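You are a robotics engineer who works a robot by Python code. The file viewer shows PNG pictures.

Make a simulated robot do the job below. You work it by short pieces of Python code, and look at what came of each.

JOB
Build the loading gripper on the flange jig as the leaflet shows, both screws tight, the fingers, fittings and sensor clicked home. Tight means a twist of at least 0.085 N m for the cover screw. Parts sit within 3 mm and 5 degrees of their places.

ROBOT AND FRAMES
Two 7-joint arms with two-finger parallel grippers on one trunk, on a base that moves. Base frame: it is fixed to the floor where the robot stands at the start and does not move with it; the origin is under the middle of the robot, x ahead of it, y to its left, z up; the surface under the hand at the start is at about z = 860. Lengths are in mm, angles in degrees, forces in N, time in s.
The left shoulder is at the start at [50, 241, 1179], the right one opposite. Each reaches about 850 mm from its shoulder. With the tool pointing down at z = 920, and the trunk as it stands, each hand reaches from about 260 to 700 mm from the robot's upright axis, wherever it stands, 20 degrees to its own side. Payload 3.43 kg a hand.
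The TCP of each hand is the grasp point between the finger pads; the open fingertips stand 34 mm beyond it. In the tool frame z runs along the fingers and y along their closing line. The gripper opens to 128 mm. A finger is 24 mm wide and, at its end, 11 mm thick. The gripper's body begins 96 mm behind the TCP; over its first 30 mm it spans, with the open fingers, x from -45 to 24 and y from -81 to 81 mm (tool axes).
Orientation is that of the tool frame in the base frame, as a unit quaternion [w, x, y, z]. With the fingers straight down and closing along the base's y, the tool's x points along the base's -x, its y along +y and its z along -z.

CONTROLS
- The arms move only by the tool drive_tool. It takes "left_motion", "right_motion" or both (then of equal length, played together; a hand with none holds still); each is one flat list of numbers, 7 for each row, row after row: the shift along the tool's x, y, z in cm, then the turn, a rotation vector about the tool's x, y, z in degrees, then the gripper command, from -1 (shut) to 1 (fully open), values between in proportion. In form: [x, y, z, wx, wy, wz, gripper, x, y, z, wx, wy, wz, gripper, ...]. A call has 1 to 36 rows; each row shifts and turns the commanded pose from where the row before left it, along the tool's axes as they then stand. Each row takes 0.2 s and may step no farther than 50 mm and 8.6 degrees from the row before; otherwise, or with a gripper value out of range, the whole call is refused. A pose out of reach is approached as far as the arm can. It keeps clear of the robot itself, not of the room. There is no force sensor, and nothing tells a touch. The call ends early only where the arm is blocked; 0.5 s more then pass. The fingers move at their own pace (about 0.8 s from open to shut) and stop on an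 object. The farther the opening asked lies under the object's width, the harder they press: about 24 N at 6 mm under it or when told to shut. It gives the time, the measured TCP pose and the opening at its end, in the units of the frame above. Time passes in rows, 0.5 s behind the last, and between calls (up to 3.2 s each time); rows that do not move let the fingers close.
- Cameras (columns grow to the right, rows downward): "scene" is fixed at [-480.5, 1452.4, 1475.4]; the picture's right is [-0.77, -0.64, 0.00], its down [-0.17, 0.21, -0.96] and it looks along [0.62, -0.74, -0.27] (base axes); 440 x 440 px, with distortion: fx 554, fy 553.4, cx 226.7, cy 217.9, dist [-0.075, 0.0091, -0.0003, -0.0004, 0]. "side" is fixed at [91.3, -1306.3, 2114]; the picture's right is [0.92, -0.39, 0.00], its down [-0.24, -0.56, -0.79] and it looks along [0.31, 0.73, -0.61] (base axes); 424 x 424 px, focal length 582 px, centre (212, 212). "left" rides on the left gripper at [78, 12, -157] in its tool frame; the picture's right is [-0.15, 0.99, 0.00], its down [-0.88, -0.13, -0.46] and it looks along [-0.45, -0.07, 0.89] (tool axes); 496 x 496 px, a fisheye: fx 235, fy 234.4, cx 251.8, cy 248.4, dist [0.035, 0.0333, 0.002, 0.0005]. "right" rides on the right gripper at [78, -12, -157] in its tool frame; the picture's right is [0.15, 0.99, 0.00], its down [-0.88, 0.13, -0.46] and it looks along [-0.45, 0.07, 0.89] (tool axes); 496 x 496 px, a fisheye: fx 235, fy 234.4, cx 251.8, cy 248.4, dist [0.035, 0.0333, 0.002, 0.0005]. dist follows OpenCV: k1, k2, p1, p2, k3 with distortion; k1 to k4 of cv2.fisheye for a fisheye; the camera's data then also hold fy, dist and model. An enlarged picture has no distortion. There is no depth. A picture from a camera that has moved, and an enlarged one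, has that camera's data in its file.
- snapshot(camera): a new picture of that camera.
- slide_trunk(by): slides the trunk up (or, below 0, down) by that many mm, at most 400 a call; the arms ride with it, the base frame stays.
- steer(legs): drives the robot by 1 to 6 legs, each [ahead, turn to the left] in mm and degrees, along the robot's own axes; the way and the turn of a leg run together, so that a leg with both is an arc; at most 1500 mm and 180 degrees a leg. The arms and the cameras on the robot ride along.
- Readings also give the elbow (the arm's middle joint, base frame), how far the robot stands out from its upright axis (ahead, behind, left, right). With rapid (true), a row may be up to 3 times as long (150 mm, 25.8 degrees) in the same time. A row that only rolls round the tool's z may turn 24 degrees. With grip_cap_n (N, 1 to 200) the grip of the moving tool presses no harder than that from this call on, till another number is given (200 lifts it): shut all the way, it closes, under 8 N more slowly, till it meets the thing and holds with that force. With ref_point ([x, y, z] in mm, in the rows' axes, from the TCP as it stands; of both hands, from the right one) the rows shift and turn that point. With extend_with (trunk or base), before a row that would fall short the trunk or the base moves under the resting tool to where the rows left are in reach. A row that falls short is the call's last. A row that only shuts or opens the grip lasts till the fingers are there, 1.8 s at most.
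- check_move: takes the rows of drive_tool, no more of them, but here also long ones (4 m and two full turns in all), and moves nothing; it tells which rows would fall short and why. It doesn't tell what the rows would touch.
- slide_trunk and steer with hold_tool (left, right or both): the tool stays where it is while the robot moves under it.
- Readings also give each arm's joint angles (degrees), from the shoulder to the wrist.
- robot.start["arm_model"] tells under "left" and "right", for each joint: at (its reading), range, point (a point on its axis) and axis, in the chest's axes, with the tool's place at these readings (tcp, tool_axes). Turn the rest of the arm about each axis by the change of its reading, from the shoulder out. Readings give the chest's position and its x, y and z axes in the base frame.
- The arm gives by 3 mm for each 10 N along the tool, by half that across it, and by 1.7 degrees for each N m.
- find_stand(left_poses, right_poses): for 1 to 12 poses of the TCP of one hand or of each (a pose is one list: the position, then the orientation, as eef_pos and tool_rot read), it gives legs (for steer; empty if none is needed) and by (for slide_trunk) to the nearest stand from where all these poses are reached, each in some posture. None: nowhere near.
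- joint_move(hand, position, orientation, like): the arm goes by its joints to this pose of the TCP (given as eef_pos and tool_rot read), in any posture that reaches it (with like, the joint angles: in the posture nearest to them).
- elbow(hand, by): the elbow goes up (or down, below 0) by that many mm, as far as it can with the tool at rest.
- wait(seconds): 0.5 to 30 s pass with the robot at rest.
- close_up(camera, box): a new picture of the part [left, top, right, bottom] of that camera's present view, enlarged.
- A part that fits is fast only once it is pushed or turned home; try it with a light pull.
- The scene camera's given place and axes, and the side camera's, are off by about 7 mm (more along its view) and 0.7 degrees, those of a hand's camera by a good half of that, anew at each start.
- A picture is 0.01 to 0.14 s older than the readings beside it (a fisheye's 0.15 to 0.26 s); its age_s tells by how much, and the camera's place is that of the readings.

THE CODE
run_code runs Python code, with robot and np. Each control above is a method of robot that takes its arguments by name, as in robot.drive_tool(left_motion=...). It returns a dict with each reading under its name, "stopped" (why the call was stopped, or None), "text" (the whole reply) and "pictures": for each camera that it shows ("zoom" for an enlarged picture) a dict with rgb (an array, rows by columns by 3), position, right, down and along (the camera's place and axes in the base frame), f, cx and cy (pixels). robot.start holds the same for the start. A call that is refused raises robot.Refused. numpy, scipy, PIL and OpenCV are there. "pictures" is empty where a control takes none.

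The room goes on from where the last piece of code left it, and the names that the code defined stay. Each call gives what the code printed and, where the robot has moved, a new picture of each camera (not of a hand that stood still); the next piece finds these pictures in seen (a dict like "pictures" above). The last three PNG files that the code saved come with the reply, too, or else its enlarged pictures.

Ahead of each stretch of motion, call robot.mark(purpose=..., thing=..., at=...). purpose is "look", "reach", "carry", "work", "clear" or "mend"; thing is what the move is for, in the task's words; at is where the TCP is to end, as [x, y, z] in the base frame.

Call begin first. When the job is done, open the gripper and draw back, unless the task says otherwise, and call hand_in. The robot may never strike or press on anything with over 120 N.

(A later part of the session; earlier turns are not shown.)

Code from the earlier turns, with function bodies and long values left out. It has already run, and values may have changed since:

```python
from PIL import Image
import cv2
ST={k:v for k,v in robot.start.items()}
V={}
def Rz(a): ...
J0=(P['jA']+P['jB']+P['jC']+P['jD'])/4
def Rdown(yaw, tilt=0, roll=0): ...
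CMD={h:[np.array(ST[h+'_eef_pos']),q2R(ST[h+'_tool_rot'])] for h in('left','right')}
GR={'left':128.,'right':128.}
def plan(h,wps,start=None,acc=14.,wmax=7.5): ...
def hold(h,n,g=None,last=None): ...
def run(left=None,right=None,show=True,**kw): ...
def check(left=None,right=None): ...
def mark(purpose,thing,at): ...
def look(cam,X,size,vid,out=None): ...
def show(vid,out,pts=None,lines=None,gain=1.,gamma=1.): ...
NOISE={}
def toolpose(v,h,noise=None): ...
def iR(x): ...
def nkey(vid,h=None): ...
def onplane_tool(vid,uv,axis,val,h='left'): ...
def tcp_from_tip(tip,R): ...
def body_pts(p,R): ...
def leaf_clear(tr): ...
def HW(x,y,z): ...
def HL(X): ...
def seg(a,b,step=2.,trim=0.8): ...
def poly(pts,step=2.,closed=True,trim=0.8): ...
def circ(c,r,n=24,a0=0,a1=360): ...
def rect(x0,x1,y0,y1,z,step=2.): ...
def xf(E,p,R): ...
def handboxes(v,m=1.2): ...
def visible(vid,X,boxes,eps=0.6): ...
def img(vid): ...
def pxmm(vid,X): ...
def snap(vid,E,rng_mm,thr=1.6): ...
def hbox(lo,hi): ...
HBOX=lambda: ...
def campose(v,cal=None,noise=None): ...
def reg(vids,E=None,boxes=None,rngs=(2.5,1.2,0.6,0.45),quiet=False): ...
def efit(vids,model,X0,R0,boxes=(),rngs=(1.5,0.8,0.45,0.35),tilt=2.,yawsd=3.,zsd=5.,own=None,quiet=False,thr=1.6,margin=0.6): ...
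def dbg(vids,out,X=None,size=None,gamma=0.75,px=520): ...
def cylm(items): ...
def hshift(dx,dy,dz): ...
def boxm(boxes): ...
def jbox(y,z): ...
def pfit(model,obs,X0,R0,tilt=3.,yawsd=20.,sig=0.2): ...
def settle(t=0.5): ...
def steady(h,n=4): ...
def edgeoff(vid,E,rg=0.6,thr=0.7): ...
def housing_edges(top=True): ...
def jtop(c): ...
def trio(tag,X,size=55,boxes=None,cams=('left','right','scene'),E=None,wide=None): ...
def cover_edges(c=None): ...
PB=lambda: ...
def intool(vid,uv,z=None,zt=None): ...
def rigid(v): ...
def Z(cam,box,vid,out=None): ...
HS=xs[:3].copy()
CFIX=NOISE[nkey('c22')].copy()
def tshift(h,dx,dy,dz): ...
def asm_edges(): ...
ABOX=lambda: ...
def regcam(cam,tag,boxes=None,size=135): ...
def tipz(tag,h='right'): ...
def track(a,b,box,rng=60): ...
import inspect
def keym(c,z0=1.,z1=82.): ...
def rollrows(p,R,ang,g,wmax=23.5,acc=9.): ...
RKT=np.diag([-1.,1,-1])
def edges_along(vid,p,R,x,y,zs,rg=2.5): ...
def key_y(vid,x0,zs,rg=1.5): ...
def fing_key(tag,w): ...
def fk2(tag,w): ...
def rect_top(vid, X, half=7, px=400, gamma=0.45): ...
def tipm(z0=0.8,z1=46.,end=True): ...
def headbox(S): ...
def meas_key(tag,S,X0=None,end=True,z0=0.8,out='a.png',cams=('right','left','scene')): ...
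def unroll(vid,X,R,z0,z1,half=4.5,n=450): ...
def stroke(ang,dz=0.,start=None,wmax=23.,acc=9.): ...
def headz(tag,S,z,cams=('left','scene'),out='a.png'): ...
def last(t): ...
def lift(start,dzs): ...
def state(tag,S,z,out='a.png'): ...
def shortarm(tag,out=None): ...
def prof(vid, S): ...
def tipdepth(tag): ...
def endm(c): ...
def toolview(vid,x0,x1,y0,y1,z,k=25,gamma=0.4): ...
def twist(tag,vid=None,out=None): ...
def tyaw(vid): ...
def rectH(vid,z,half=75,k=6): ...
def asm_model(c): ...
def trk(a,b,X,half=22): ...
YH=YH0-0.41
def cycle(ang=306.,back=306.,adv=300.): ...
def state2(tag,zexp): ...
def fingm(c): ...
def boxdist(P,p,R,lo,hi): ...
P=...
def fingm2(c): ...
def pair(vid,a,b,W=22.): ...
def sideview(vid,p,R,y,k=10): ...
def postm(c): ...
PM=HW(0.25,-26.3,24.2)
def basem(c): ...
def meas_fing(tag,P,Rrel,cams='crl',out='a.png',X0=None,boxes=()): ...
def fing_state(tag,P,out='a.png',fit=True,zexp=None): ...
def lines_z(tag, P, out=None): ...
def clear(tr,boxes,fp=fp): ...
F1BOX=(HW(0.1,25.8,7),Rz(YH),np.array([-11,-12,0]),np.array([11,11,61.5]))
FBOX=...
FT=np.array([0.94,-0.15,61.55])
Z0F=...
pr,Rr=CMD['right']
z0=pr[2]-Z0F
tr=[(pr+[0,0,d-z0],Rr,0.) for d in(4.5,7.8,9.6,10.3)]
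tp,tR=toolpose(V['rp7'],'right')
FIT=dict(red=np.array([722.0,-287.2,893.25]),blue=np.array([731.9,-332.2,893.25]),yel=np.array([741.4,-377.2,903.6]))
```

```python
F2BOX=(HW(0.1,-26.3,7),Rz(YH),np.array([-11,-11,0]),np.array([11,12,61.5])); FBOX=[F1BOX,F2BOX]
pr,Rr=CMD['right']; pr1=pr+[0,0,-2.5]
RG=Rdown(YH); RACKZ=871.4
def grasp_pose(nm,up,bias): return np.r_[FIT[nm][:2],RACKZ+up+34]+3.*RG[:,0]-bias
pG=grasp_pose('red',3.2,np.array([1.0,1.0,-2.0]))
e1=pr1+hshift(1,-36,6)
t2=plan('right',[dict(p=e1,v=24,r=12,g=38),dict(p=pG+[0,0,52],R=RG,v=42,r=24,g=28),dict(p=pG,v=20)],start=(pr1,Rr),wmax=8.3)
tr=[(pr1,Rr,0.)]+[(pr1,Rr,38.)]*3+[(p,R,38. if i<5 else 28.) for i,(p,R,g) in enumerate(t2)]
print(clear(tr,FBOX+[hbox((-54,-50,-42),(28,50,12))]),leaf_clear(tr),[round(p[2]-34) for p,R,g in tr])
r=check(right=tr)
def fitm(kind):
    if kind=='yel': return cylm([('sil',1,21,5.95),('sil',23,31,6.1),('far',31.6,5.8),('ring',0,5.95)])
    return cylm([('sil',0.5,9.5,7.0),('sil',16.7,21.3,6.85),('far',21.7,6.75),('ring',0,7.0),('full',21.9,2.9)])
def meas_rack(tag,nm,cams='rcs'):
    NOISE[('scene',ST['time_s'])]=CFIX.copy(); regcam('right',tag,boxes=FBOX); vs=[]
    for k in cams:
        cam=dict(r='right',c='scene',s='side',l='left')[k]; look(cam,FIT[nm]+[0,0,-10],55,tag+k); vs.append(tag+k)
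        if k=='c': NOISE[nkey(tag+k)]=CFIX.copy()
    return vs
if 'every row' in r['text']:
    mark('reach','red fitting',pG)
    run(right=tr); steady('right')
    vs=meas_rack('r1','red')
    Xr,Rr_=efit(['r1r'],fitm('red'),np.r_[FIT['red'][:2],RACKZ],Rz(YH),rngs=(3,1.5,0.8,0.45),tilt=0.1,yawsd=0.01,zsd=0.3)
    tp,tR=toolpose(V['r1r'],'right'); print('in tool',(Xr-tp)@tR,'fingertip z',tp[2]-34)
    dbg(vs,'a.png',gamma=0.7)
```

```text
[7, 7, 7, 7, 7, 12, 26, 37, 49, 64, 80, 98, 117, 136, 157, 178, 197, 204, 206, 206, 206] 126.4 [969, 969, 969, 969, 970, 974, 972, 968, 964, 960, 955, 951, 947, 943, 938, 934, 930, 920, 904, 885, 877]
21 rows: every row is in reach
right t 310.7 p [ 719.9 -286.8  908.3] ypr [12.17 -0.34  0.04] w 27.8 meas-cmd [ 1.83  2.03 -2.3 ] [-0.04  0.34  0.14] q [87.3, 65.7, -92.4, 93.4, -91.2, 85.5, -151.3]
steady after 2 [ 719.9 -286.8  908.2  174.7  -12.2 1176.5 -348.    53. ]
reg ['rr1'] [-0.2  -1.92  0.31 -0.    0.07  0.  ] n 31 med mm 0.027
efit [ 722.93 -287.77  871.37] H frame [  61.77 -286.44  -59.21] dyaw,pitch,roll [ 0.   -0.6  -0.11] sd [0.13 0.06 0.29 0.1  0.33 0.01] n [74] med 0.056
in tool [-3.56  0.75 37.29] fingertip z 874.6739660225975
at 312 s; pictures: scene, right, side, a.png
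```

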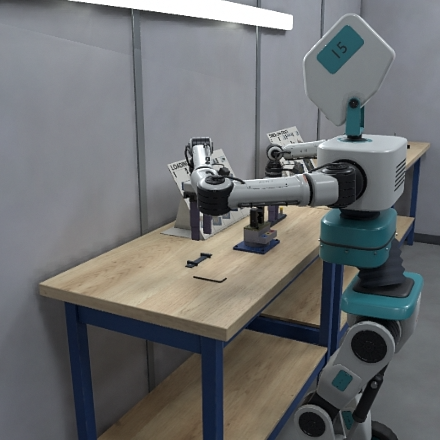

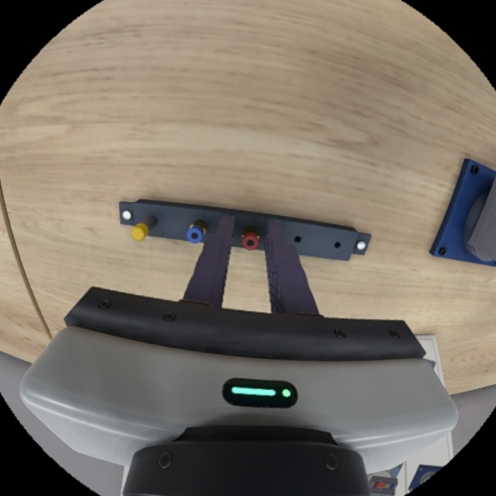

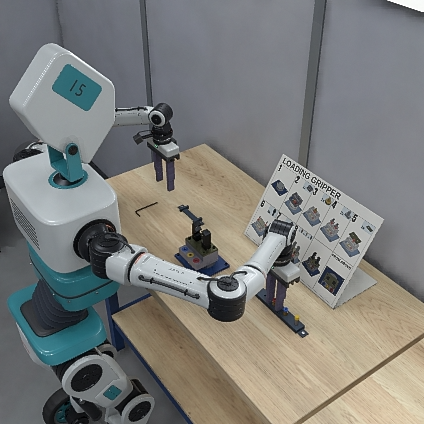

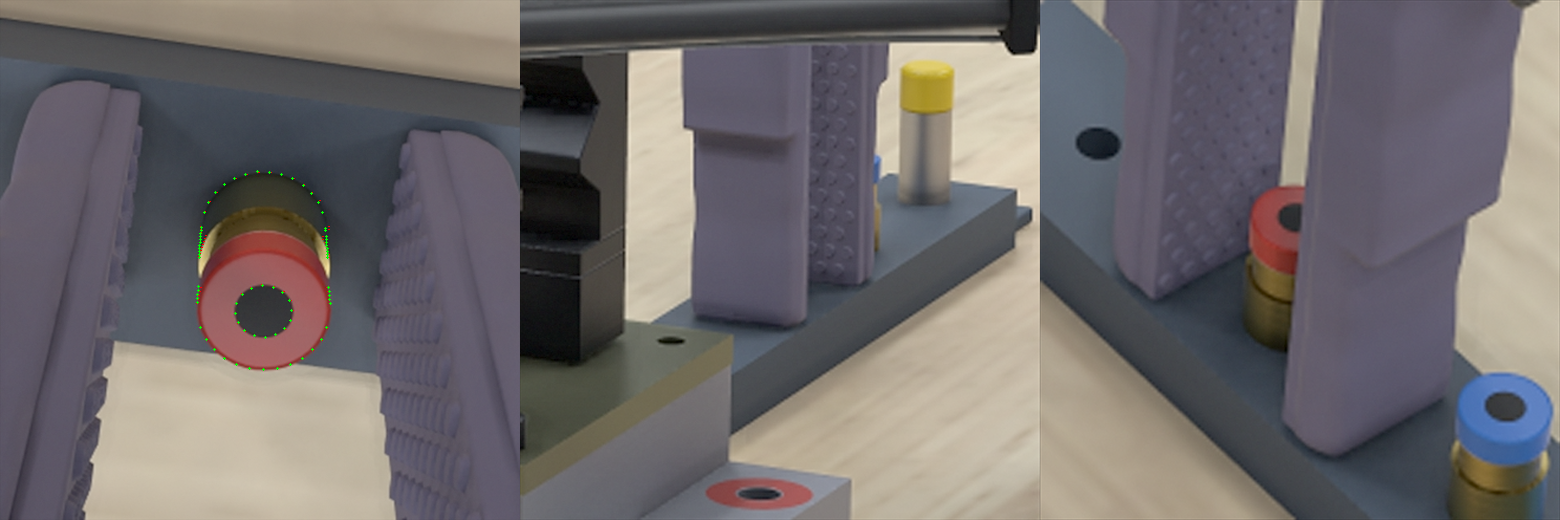

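```python
PORT=dict(red=HW(-42,-32,-20),yel=HW(-42,0,-20),blue=HW(-42,32,-20))
ASMB=FBOX+[hbox((-28,-50,-42),(28,50,6)),hbox((-54,-50,-42),(-28,50,-20)),hbox((-23.8,35,6),(-14,45,12))]
def fpts(w): return np.array([[x,s*y,z] for x in(-12.6,0,12.6) for s in(1,-1) for y,z in((w/2,34),(w/2+11,34),(w/2+11,15),(w/2+18,-2))])
def grip_and_carry(nm,thing,dy,GT,hover=17.,via=(-47,-100),hz=4.,bias=np.array([1.0,0.8,-1.5]),extra=()):
    p1=tshift('right',0,dy,0); R1=CMD['right'][1]; g=GR['right']
    mark('reach',thing,p1)
    run(right=[(p1,R1,g),(p1,R1,0.),(p1,R1,0.)]); w=ST['right_grip_width']
    if not 10<w<15: print('bad grip'); return False
    ph=PORT[nm]+[0,0,hover]-RG@GT-bias; pv=HW(*via,-20+hover+hz)-RG@GT-bias
    tr=plan('right',[dict(p=p1+[0,0,16],v=9,r=0),dict(p=p1+[0,0,42],v=30,r=12),dict(p=pv,v=42,r=25),dict(p=ph+[0,0,hz],v=32,r=min(8,hz)),dict(p=ph,v=14)])
    c=clear(tr,ASMB+list(extra),np.vstack([fpts(w),GT+[0,0,12.]])); print(c,leaf_clear(tr))
    r=check(right=tr)
    if 'every row' not in r['text'] or min(c)<3: return False
    mark('carry',thing,ph); run(right=tr); steady('right'); return True
GT=np.array([-3.56,0,37.3])
if grip_and_carry('red','red fitting',0.7,GT):
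    for cam in('right','left','scene'): regcam(cam,'r2',boxes=FBOX)
    for cam,k in(('scene','c'),('side','s'),('right','r'),('left','l')): look(cam,PORT['red']+[0,0,13],50,'r2'+k)
    Image.fromarray(np.hstack([cv2.resize(((V['r2'+k]['rgb']/255.)**0.7*255).astype(np.uint8),(480,480),interpolation=cv2.INTER_CUBIC) for k in 'csrl'])).save('a.png')
    show('r2c','b.png',gamma=0.8)
```

```text
right t 312.8 p [ 720.5 -287.9  907.9] ypr [12.17 -0.11  0.01] w 13.0 meas-cmd [ 2.58  0.24 -2.7 ] [-0.01  0.11  0.14] q [87.3, 65.6, -92.4, 93.4, -91.3, 85.4, -151.2]
[212, 212, 212, 192, 158, 123, 90, 55, 25, 8, 6, 6] 127.7
12 rows: every row is in reach
right t 315.6 p [565.9 -61.6 963.9] ypr [12.17 -0.23  0.02] w 13.0 meas-cmd [ 1.97  0.49 -2.48] [-0.02  0.23  0.14] q [92.5, 40.8, -88.8, 120.4, -86.7, 91.5, -99.4]
steady after 1 [ 566.   -61.9  963.9  174.4  -11.5 1178.8 -348.    53. ]
reg ['rr2'] [ 0.98  0.54  0.35 -0.01  0.29  0.19] n 227 med mm 0.068
reg ['lr2'] [ 0.25  0.36 -0.47  0.03  0.17  0.15] n 419 med mm 0.105
at 316 s; pictures: scene, right, side, a.png, b.png
```

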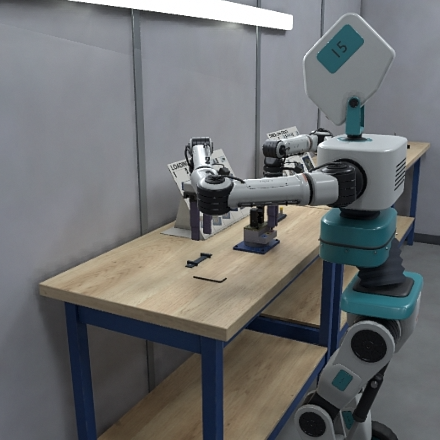

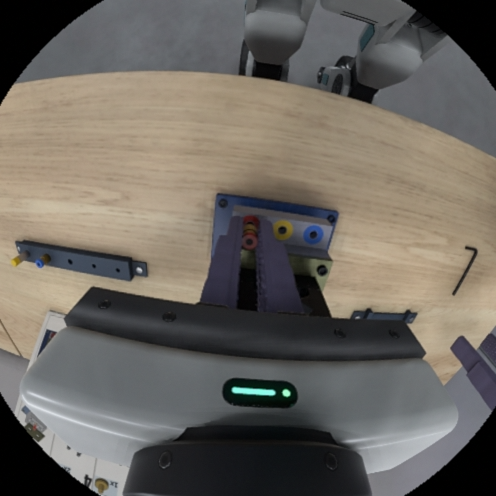

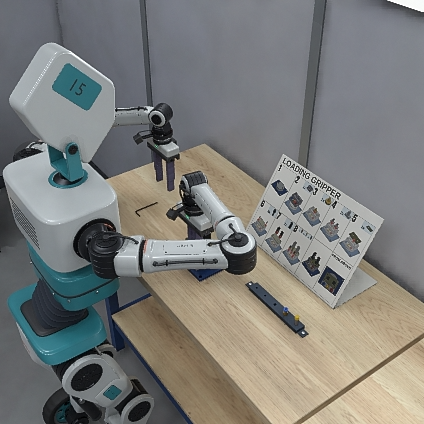

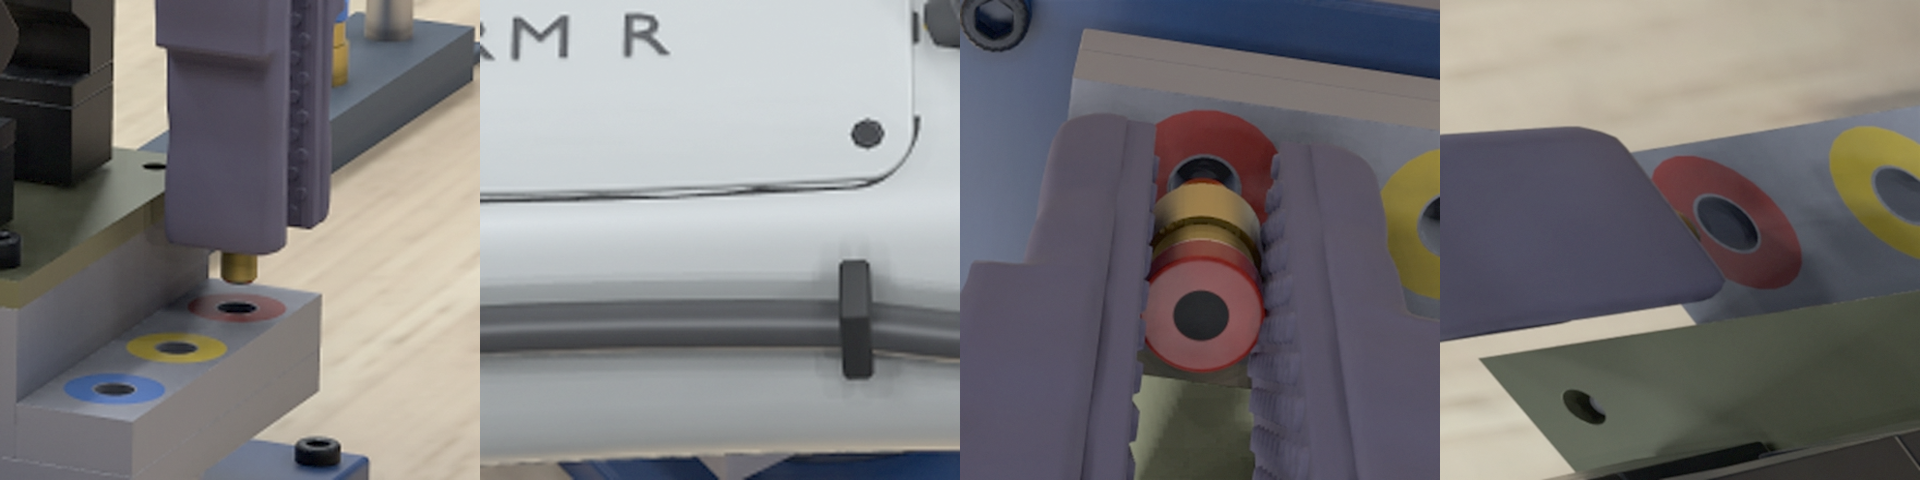

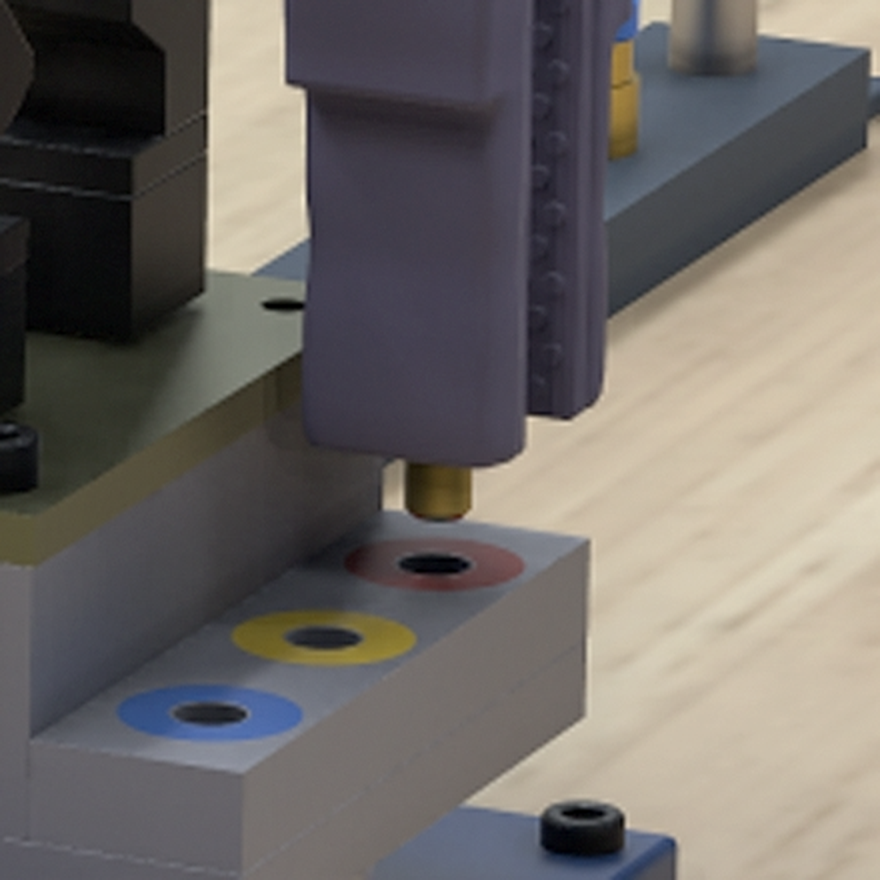

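```python
def fitm2(kind,L=10.):
    sp=[('sil',-L+1.3,-0.5,3.75),('ring',-L,2.9)]
    if kind=='yel': f=cylm([('sil',1,21,5.95),('sil',23,31,6.1),('far',31.6,5.8),('ring',0,5.95)]); r=5.95
    else: f=cylm([('sil',0.5,9.5,7.0),('sil',16.7,21.3,6.85),('far',21.7,6.75),('ring',0,7.0),('full',21.9,2.9)]); r=7.
    g=cylm(sp)
    return lambda c: np.vstack([f(c),g(c)]) if c[2]/np.linalg.norm(c[:2])<1 else f(c)
def meas_fit(tag,nm,L=10.,out='a.png',take=True,cams='cr'):
    kind='yel' if nm=='yel' else 'red'
    if take:
        for cam in('right','scene'): regcam(cam,tag,boxes=FBOX+PLACED)
        for cam,k in(('scene','c'),('right','r')): look(cam,PORT[nm]+[0,0,13],50,tag+k)
    tp,tR=toolpose(V['r'+tag],'right'); Xh=tp+tR@GT
    X,R=efit([tag+k for k in cams],fitm2(kind,L),Xh,tR@RKT,rngs=(1.2,0.7,0.45),tilt=1.,yawsd=0.01,zsd=1.5,boxes=PLACED)
    tip=X-L*R[:,2]; d=(tip-PORT[nm])@Rz(YH)
    print('by hand',((Xh-PORT[nm])@Rz(YH)).round(2),'tip-port',d.round(2),'tilt(H)',np.degrees(Rz(YH).T@R[:,2])[:2].round(2),'in tool',((X-tp)@tR).round(2))
    dbg([tag+k for k in cams],out,X=X+[0,0,0],size=42,gamma=0.7,px=640); return X,R,d
PLACED=[]
for L in(9,10,11): X,R,d=meas_fit('r2','red',L,take=False,out='a%d.png'%L)
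```

```text
efit [568.43 -61.06 925.33] H frame [-42.09 -32.5   -5.25] dyaw,pitch,roll [ 0.3   1.02 -0.73] sd [0.08 0.09 0.09 0.34 0.26 0.01] n [27, 40] med 0.09
by hand [ 1.19 -0.22 15.33] tip-port [-0.25 -0.61  5.75] tilt(H) [1.01 0.74] in tool [-2.29 -0.27 37.89]
efit [568.32 -61.06 926.38] H frame [-42.19 -32.48  -4.21] dyaw,pitch,roll [ 0.3   0.1  -0.42] sd [0.11 0.15 0.11 0.45 0.3  0.01] n [21, 37] med 0.096
by hand [ 1.19 -0.22 15.33] tip-port [-0.21 -0.55  5.79] tilt(H) [0.1  0.42] in tool [-2.17 -0.25 36.85]
efit [568.47 -61.07 924.7 ] H frame [-42.04 -32.52  -5.88] dyaw,pitch,roll [ 0.29  1.64 -0.95] sd [0.09 0.11 0.13 0.39 0.32 0.01] n [36, 42] med 0.11
by hand [ 1.19 -0.22 15.33] tip-port [-0.36 -0.7   3.13] tilt(H) [1.64 0.96] in tool [-2.33 -0.29 38.52]
at 316 s; pictures: a9.png, a10.png, a11.png
```

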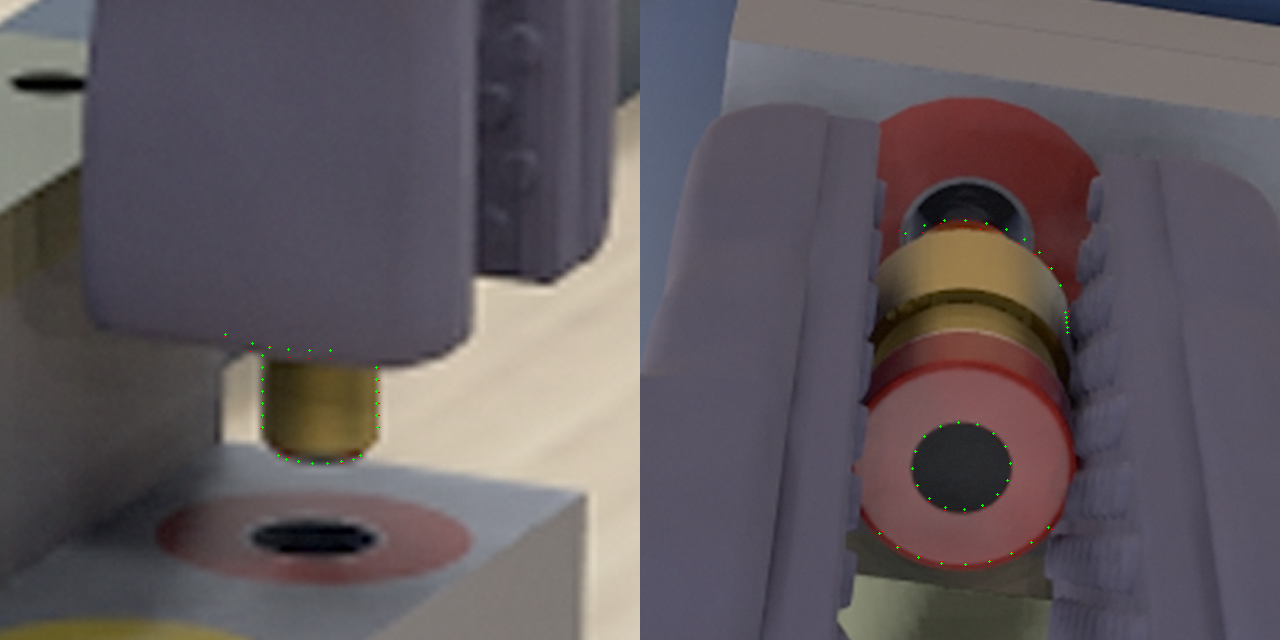

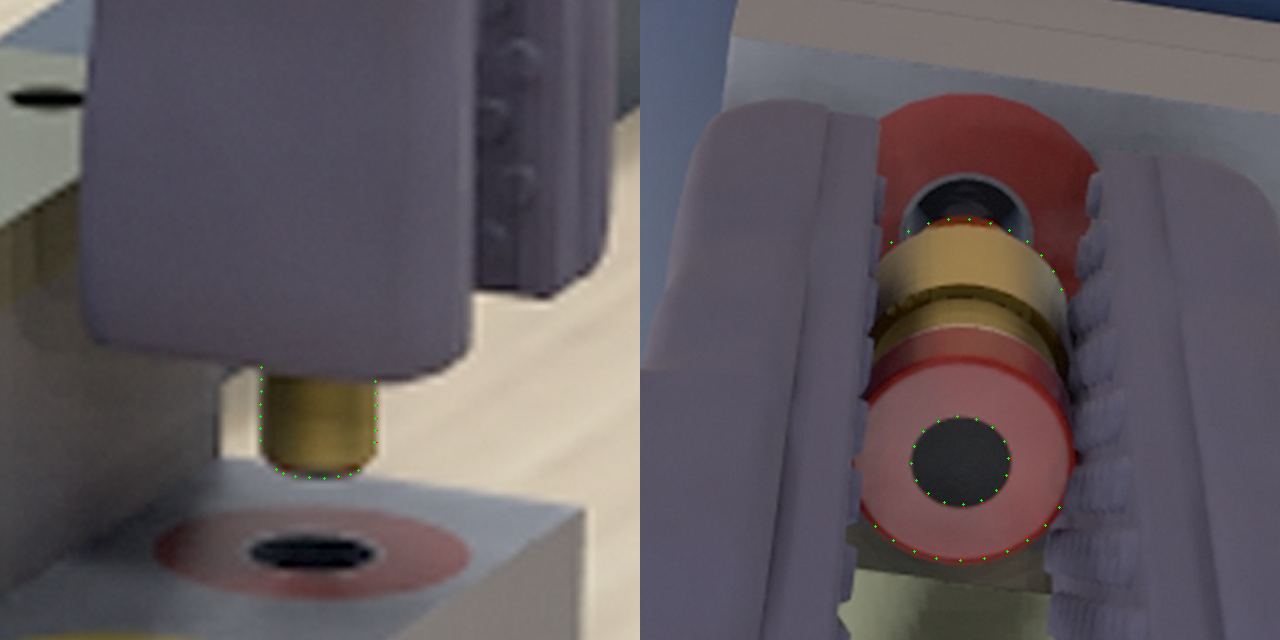

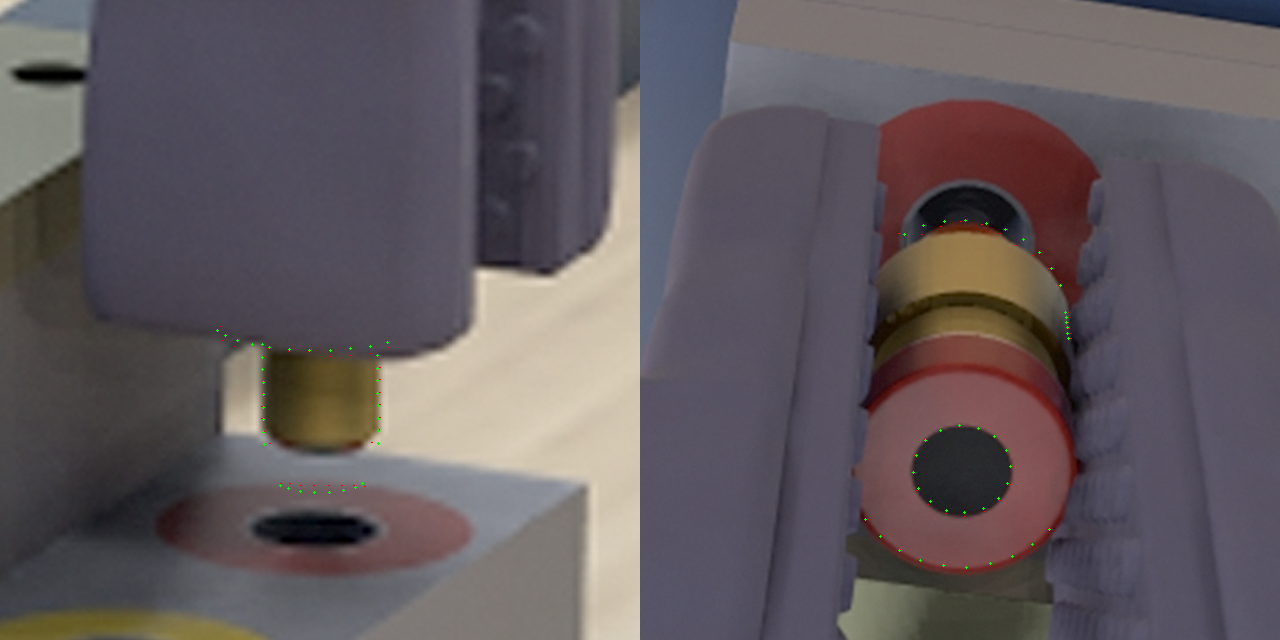

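```python
GT=np.array([-2.2,-0.25,36.9])
def hand_base(tag,nm):
    regcam('right',tag,boxes=FBOX+PLACED); tp,tR=toolpose(V['r'+tag],'right'); d=(tp+tR@GT-PORT[nm])@Rz(YH); print('   body bottom - port (by hand)',d.round(2)); return d
def toploc(tag,nm):
    # top of the part in the tool frame, from the hand camera only: shows slip in the pads
    tp,tR=toolpose(V['r'+tag],'right'); look('right',tp+tR@(GT-[0,0,12]),42,tag+'t'); return tag+'t'
pr,Rr=CMD['right']; pa=pr+hshift(0.2,0.5,0)
tr=[(pa+[0,0,-x],Rr,0.) for x in(1.5,4,6.5,8.8,9.8)]
mark('work','red fitting',tr[-1][0]); run(right=tr); settle(0.5)
d=hand_base('r3','red')
if d[2]<7.2:
    pr,Rr=CMD['right']; Z0F=pr[2]-d[2]; pa=pr-hshift(0.5*d[0],0.5*d[1],0)
    tr=[(np.r_[pa[:2],Z0F+z],Rr,0.) for z in(4.5,2.2,0.5,-0.3)]
    run(right=tr); settle(0.5); d=hand_base('r4','red'); print('cmd',CMD['right'][0][2]-Z0F)
    toploc('r4','red'); look('scene',PORT['red']+[0,0,6],50,'r4c'); 
    Image.fromarray(np.hstack([cv2.resize(((V[v]['rgb']/255.)**0.7*255).astype(np.uint8),(700,700),interpolation=cv2.INTER_CUBIC) for v in('r4c','r4t')])).save('a.png')
```

```text
right t 317.3 p [566.  -60.9 953.7] ypr [12.17 -0.23  0.02] w 13.0 meas-cmd [ 1.98  0.66 -2.88] [-0.02  0.23  0.14] q [91.5, 41.0, -89.4, 120.5, -88.0, 90.8, -99.5]
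reg ['rr3'] [ 0.13 -0.3   1.11 -0.02  0.29  0.15] n 208 med mm 0.069
   body bottom - port (by hand) [-0.25 -0.59  6.63]
right t 318.9 p [566.5 -61.5 947.7] ypr [12.17 -0.23  0.02] w 13.0 meas-cmd [ 2.42 -0.25 -1.95] [-0.02  0.23  0.14] q [90.8, 40.9, -90.0, 120.6, -89.0, 90.2, -99.4]
reg ['rr4'] [-0.09 -0.05  0.46 -0.02  0.27  0.14] n 206 med mm 0.066
   body bottom - port (by hand) [-0.39 -0.19 -0.15]
cmd -0.2999999999999545
at 319 s; pictures: scene, right, side, a.png
```

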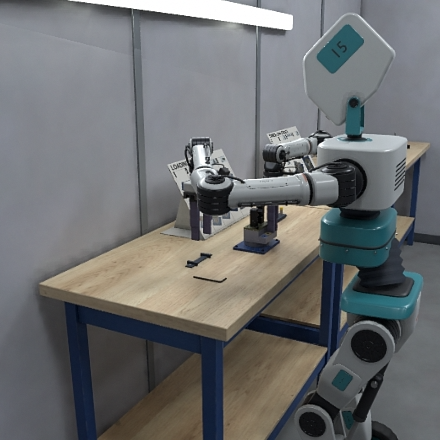

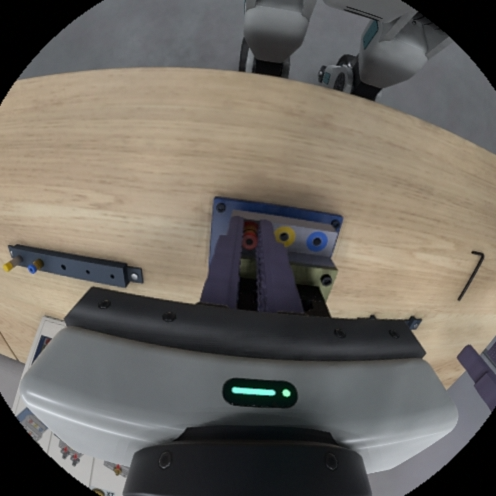

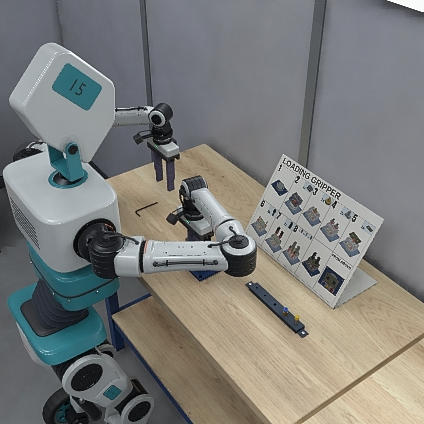

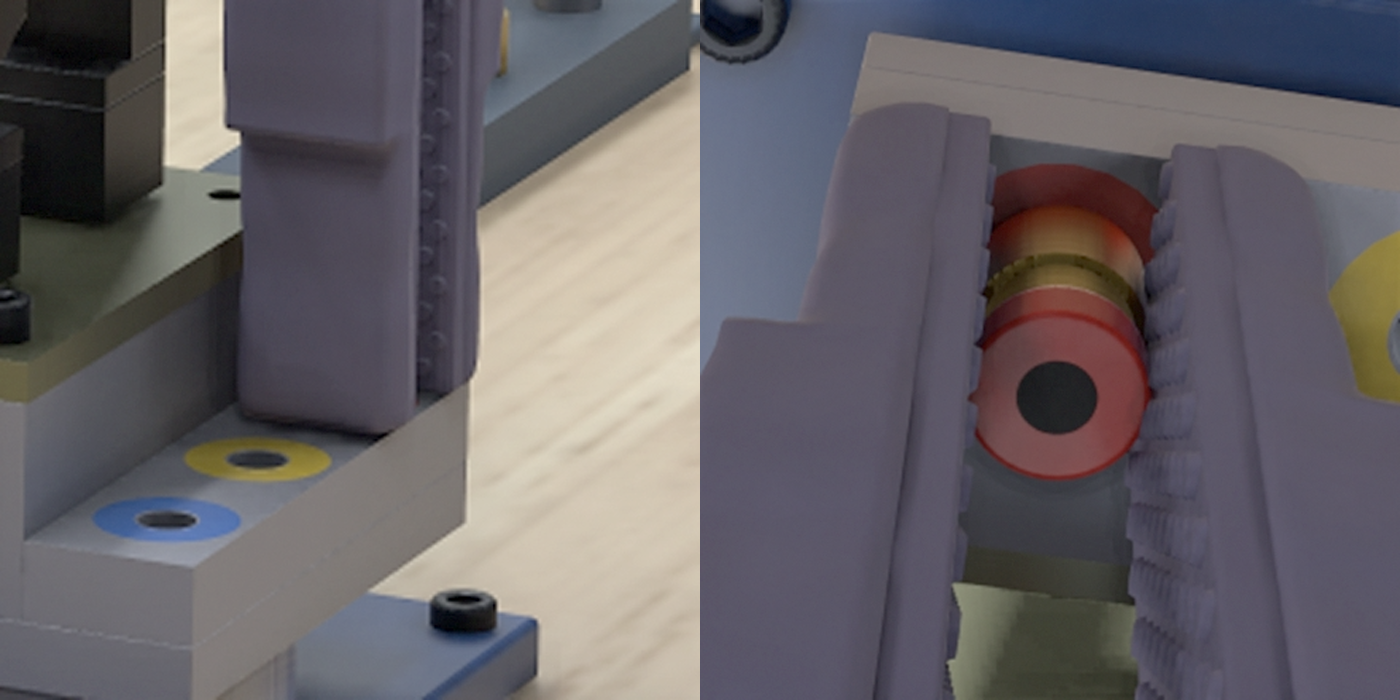

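```python
def press_pull(nm,thing,tag,push=4.6,pull=3.0):
    pr,Rr=CMD['right']; z=pr[2]-Z0F
    tr=[(np.r_[pr[:2],Z0F+x],Rr,0.) for x in np.linspace(z,-push,4)[1:]]
    mark('work',thing,tr[-1][0]); run(right=tr,show=False); settle(0.5); d1=hand_base(tag+'a',nm); toploc(tag+'a',nm); look('scene',PORT[nm]+[0,0,6],50,tag+'ac')
    tr=[(np.r_[pr[:2],Z0F+x],Rr,0.) for x in(-push+2.5,0.5,pull-0.7,pull)]
    mark('work',thing,tr[-1][0]); run(right=tr,show=False); settle(0.5); d2=hand_base(tag+'b',nm); toploc(tag+'b',nm); look('scene',PORT[nm]+[0,0,6],50,tag+'bc')
    print('pressed: cmd',-push,'at',d1[2].round(2),'| pulled: cmd',pull,'at',d2[2].round(2),'w',ST['right_grip_width'])
    print('scene: pad',trk(tag+'ac',tag+'bc',PORT[nm]+hshift(-14,17,6),36),'housing',trk(tag+'ac',tag+'bc',PORT[nm]+hshift(-12,18,0)*[1,1,1]+[0,0,-14],36))
    Image.fromarray(np.hstack([cv2.resize(((V[v]['rgb']/255.)**0.7*255).astype(np.uint8),(450,450),interpolation=cv2.INTER_CUBIC) for v in(tag+'ac',tag+'bc',tag+'at',tag+'bt')])).save('a.png')
    return d1,d2
d1,d2=press_pull('red','red fitting','r5')
```

```text
reg ['rr5a'] [ 0.12 -0.6   0.88 -0.03  0.22  0.14] n 208 med mm 0.064
   body bottom - port (by hand) [-0.55 -0.65 -0.57]
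reg ['rr5b'] [ 1.5   0.25  0.63 -0.01  0.24  0.18] n 206 med mm 0.068
   body bottom - port (by hand) [-0.43 -0.64  2.7 ]
pressed: cmd -4.6 at -0.57 | pulled: cmd 3.0 at 2.7 w 13.0
scene: pad (array([-0.04, -0.06]), 0.64) housing (array([-2.13,  1.47]), 0.69)
at 322 s; pictures: scene, side, a.png
```

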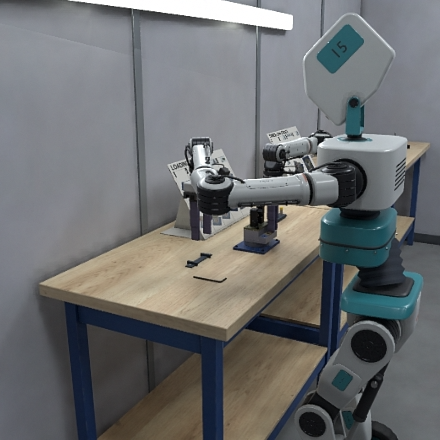

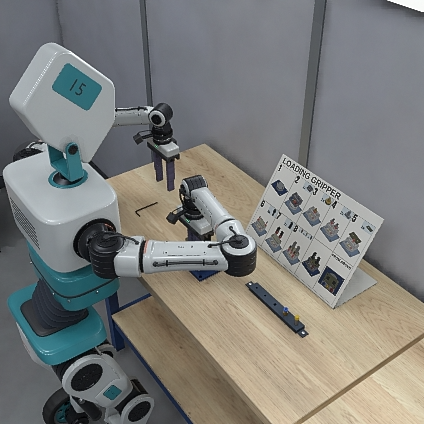

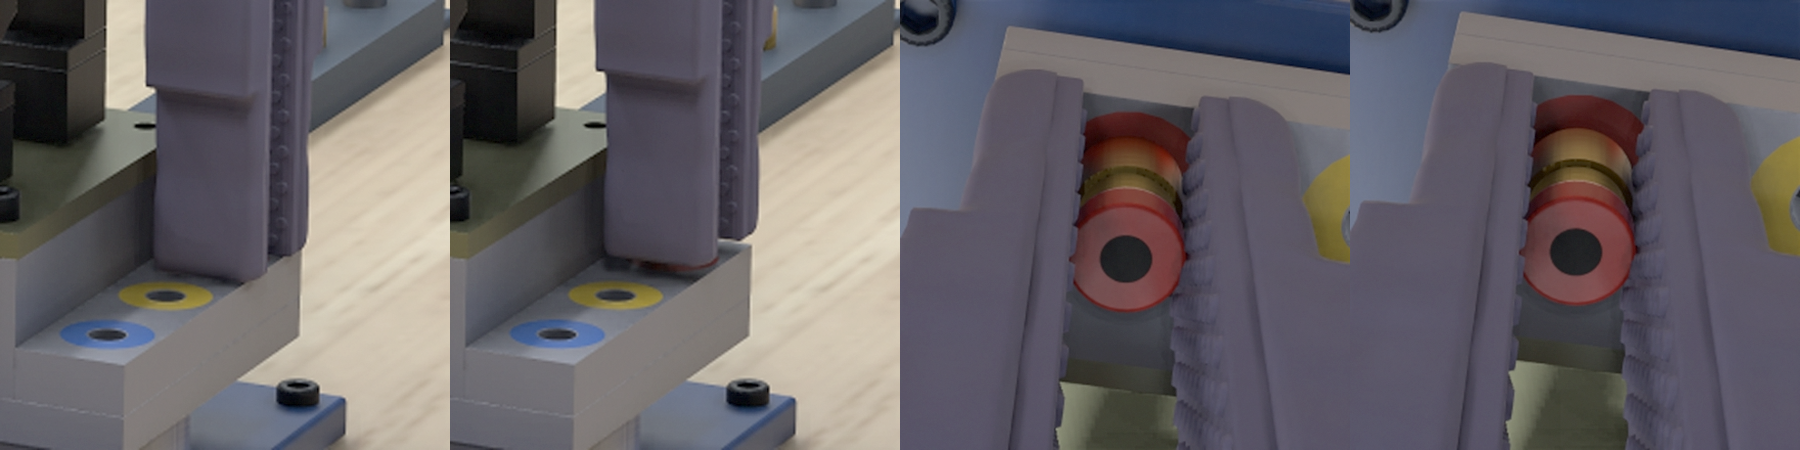

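```python
for t in('r5a','r5b'):
    NOISE[nkey(t+'c')]=CFIX.copy(); tp,tR=toolpose(V['r'+t],'right'); print(t,'nominal fingertip z above port',HL(tp+34*tR[:,2])[2]+20)
tp,tR=toolpose(V['rr5b'],'right')
L=[[tp+tR@np.array(q) for q in((-12.6,17.5,34),(12.6,17.5,34),(12.6,6.5,34))],[tp+tR@np.array(q) for q in((12.6,-6.5,34),(12.6,-17.5,34))]]
show('r5bc','a.png',lines=L,gamma=0.6)
tp,tR=toolpose(V['rr5a'],'right')
L=[[tp+tR@np.array(q) for q in((-12.6,17.5,34),(12.6,17.5,34),(12.6,6.5,34))],[tp+tR@np.array(q) for q in((12.6,-6.5,34),(12.6,-17.5,34))]]
show('r5ac','b.png',lines=L,gamma=0.6)
```

```text
r5a nominal fingertip z above port 2.335432980700034
r5b nominal fingertip z above port 5.6213159190832584
at 322 s; pictures: a.png, b.png
```

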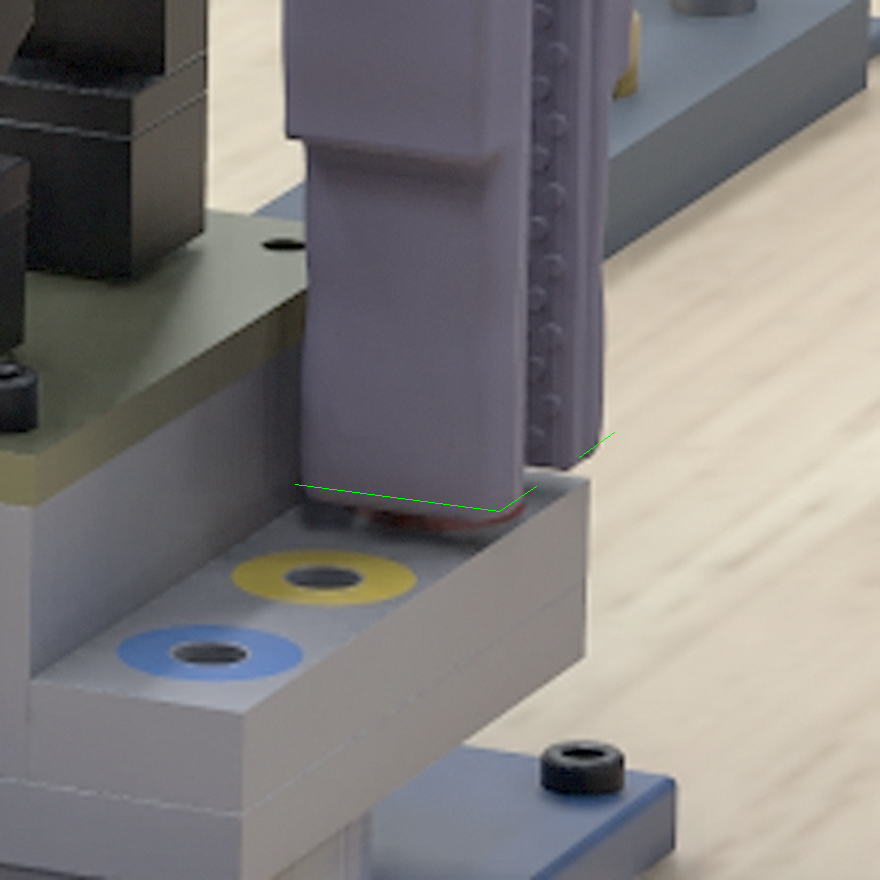

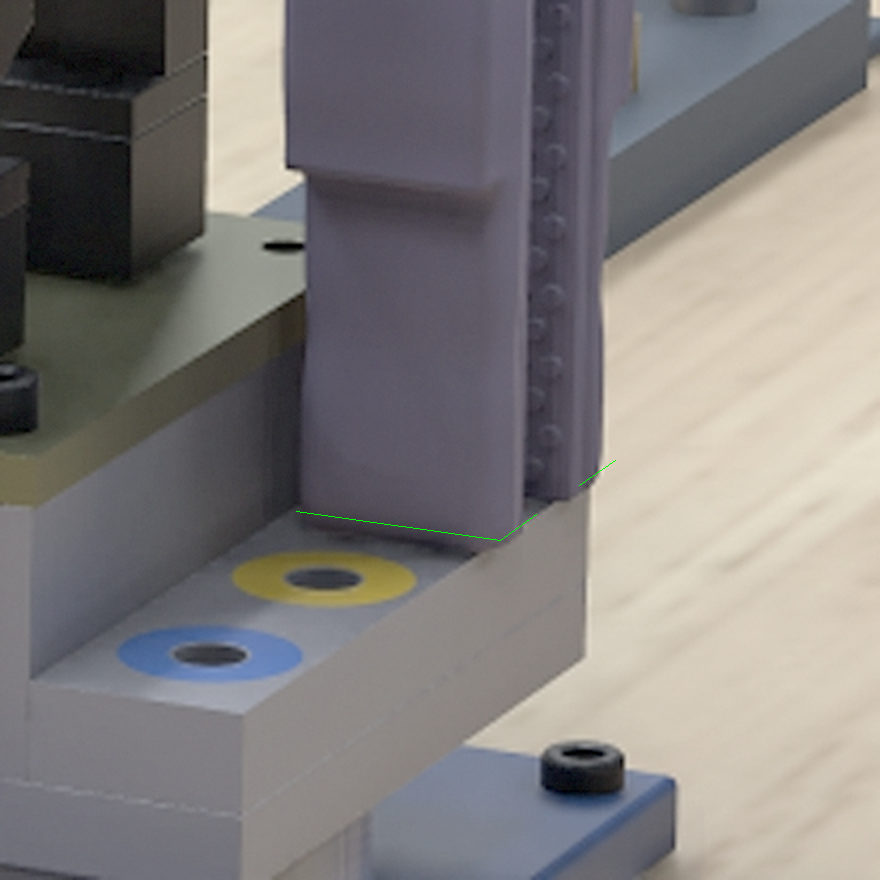

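```python
def capc(vid,z):
    im=toolview(vid,-14,10,-12,12,z,20,1.0).astype(float).mean(2)
    m=(im<im[200:300,200:280].min()+14); lab,n=__import__('scipy.ndimage').ndimage.label(m) if False else __import__('scipy.ndimage',fromlist=['label']).label(m)
    l=lab[245,238]; yy,xx=np.nonzero(lab==l); return np.array([10-yy.mean()/20,-12+xx.mean()/20,np.sqrt(len(yy)/np.pi)/20]).round(2)
for v in('r2r','r4t','r5at','r5bt'): print(v,capc(v,15.))
Image.fromarray(np.hstack([toolview(v,-14,22,-12,12,15,16,0.6) for v in('r2r','r4t','r5at','r5bt')])).save('a.png')
```

```text
r2r [-2.16 -0.02  2.9 ]
r4t [-2.12 -0.04  2.92]
r5at [-2.13 -0.03  2.93]
r5bt [-2.13 -0.04  2.92]
at 322 s; pictures: a.png
```

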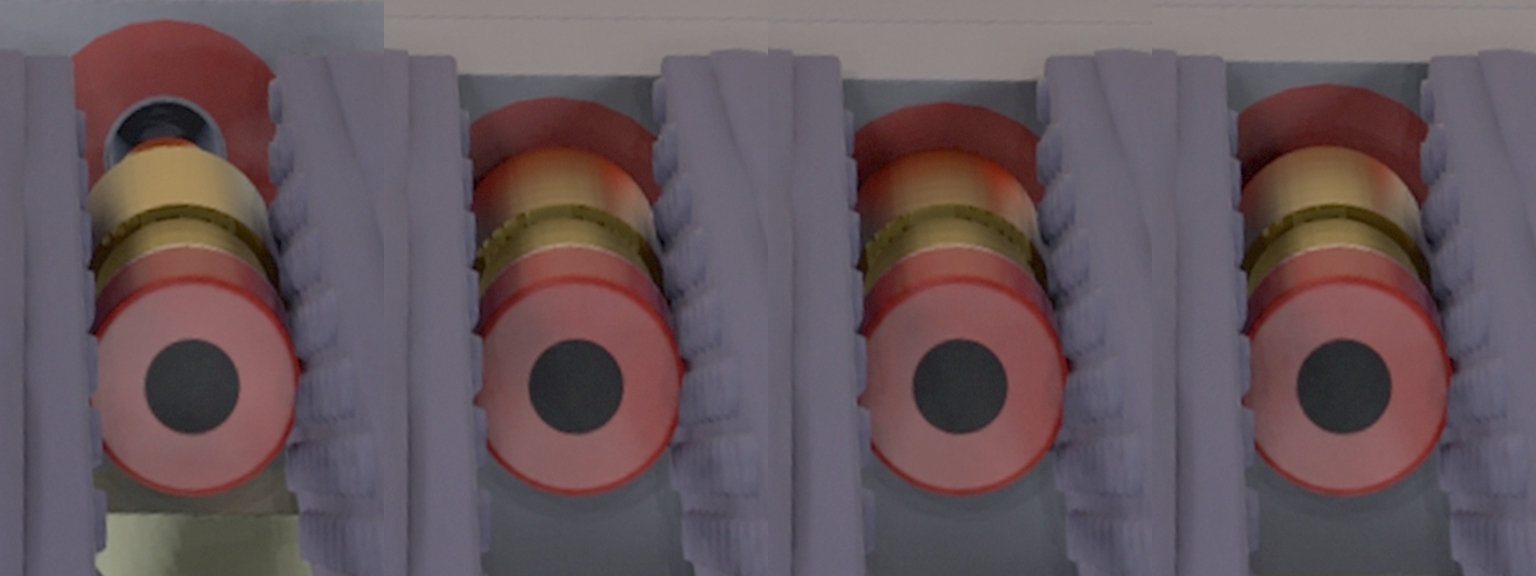

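```python
pr,Rr=CMD['right']; q=pr[:2]+hshift(0.3,0.4,0)[:2]
at=lambda z,g:(np.r_[q,Z0F+z],Rr,g)
tr=[at(1.0,0.),at(-0.5,0.),at(-0.5,19.),at(-0.5,19.),at(-0.5,19.),at(2.0,19.),at(4.0,19.),at(4.0,19.)]
mark('mend','red fitting',tr[-1][0]); run(right=tr); settle(0.5)
d=hand_base('r6','red'); look('right',PORT['red']+[0,0,10],42,'r6r'); look('scene',PORT['red']+[0,0,6],50,'r6c'); NOISE[nkey('r6c')]=CFIX.copy()
def top_z(vid,nm,h):
    # height of a part that stands on the port's axis, from its top in the hand camera
    best=[]
    mdl=cylm([('far',h-0.3,5.8)]) if nm=='yel' else cylm([('far',h-0.2,6.75),('full',h,2.9)])
    X,R=efit([vid],mdl,PORT[nm]+[0,0,0.5],Rz(YH),rngs=(1.2,0.7,0.45),tilt=0.01,yawsd=0.01,zsd=5.,quiet=True)
    c=campose(V[vid])[0]; T=X+[0,0,h]; dd=(T-c)@Rz(YH); l=HL(T); t=(-42-l[0])/dd[0]; print('top on the axis: z above port',(l+t*dd)[2]+20,'y',(l+t*dd)[1])
top_z('r6r','red',21.9)
Image.fromarray(np.hstack([cv2.resize(((V[v]['rgb']/255.)**0.7*255).astype(np.uint8),(700,700),interpolation=cv2.INTER_CUBIC) for v in('r6c','r6r')])).save('a.png')
```

```text
right t 324.1 p [565.8 -60.4 949.5] ypr [12.17 -0.13 -0.1 ] w 18.9 meas-cmd [ 1.51  0.39 -4.45] [-0.13  0.1   0.14] q [91.0, 40.8, -89.6, 120.6, -88.7, 90.6, -99.2]
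reg ['rr6'] [ 0.44 -0.01  0.99 -0.18  0.31  0.07] n 230 med mm 0.07
   body bottom - port (by hand) [-0.47  0.04  3.54]
top on the axis: z above port 20.470411428293673 y -31.69181370001111
at 325 s; pictures: scene, right, side, a.png
```

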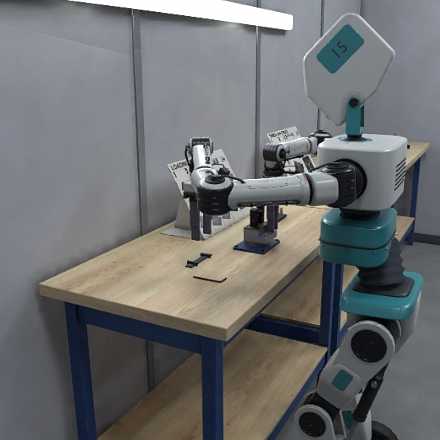

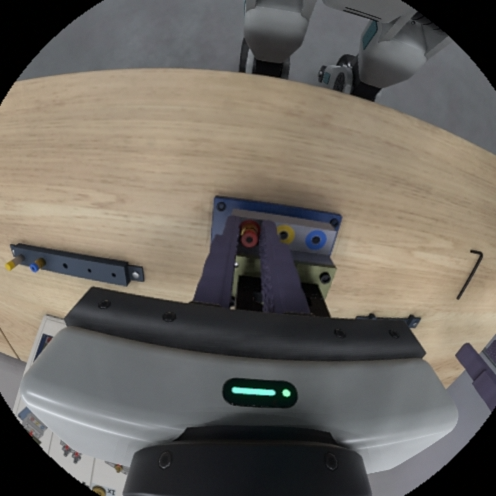

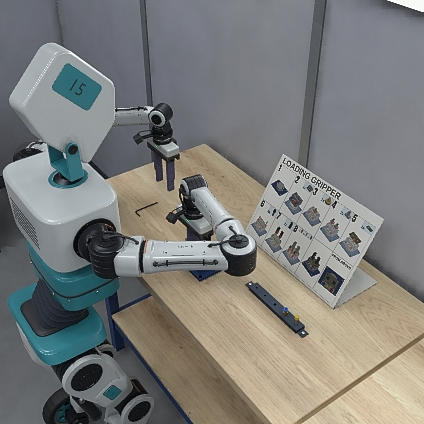

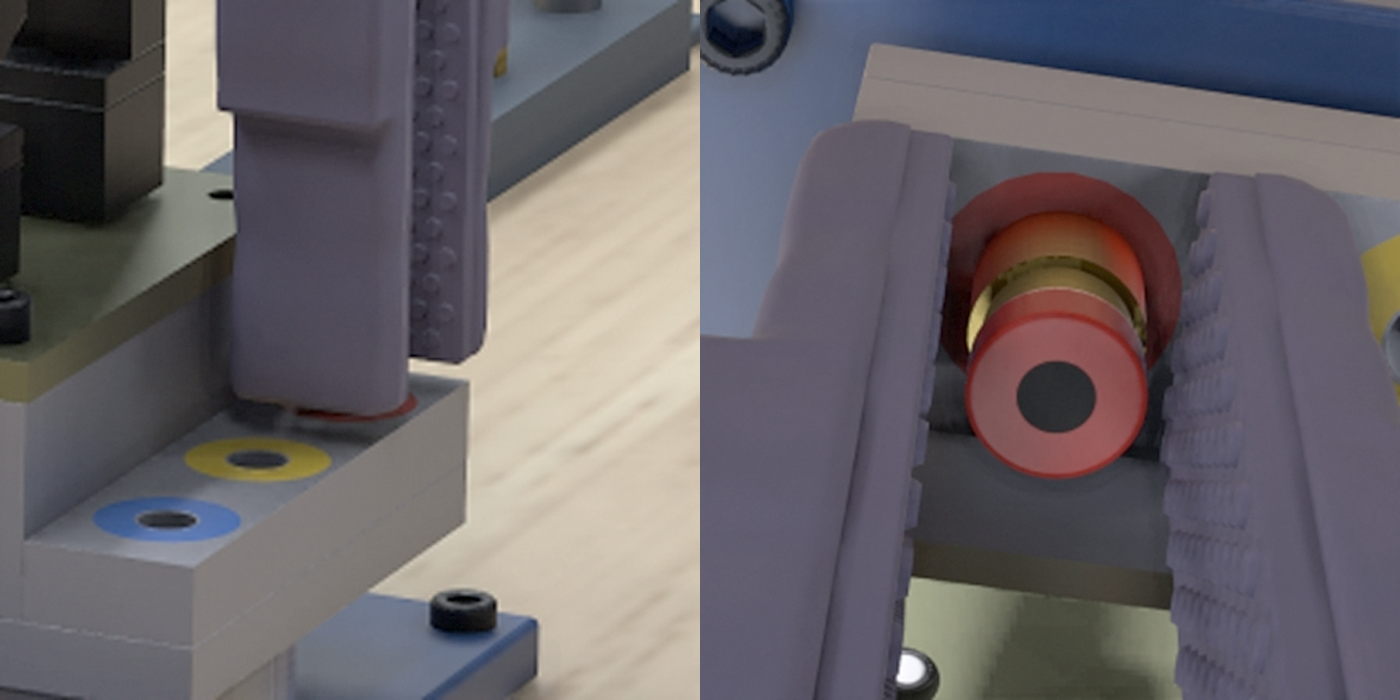

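```python
run(right=hold('right',2,g=0.)); settle(0.5)
d=hand_base('r7','red'); GT=GT+[0,0,d[2]]; Z0F=CMD['right'][0][2]-0.5; print(GT)
d1,d2=press_pull('red','red fitting','r8',push=6.2,pull=3.0)
for v in('r8at','r8bt'): print(v,capc(v,GT[2]-21.9))
```

```text
right t 325.4 p [565.9 -60.5 949.7] ypr [12.17 -0.13 -0.1 ] w 12.7 meas-cmd [ 1.61  0.29 -4.25] [-0.13  0.1   0.14] q [91.0, 40.8, -89.6, 120.6, -88.7, 90.6, -99.2]
reg ['rr7'] [ 0.44 -0.27  1.01 -0.02  0.27  0.13] n 209 med mm 0.066
   body bottom - port (by hand) [-0.48 -0.12  3.56]
[-2.2  -0.25 40.46]
reg ['rr8a'] [ 0.11 -0.23  1.09 -0.    0.26  0.08] n 207 med mm 0.07
   body bottom - port (by hand) [-0.24 -0.34  0.09]
reg ['rr8b'] [ 0.53 -0.74  0.98  0.01  0.18  0.12] n 211 med mm 0.066
   body bottom - port (by hand) [-0.3  -0.36  0.22]
pressed: cmd -6.2 at 0.09 | pulled: cmd 3.0 at 0.22 w 12.7
scene: pad (array([ 0.05, -0.39]), 0.99) housing (array([-2.35,  1.36]), 0.64)
r8at [-1.91 -0.08  2.91]
r8bt [-1.92 -0.07  2.9 ]
at 329 s; pictures: scene, right, side, a.png
```

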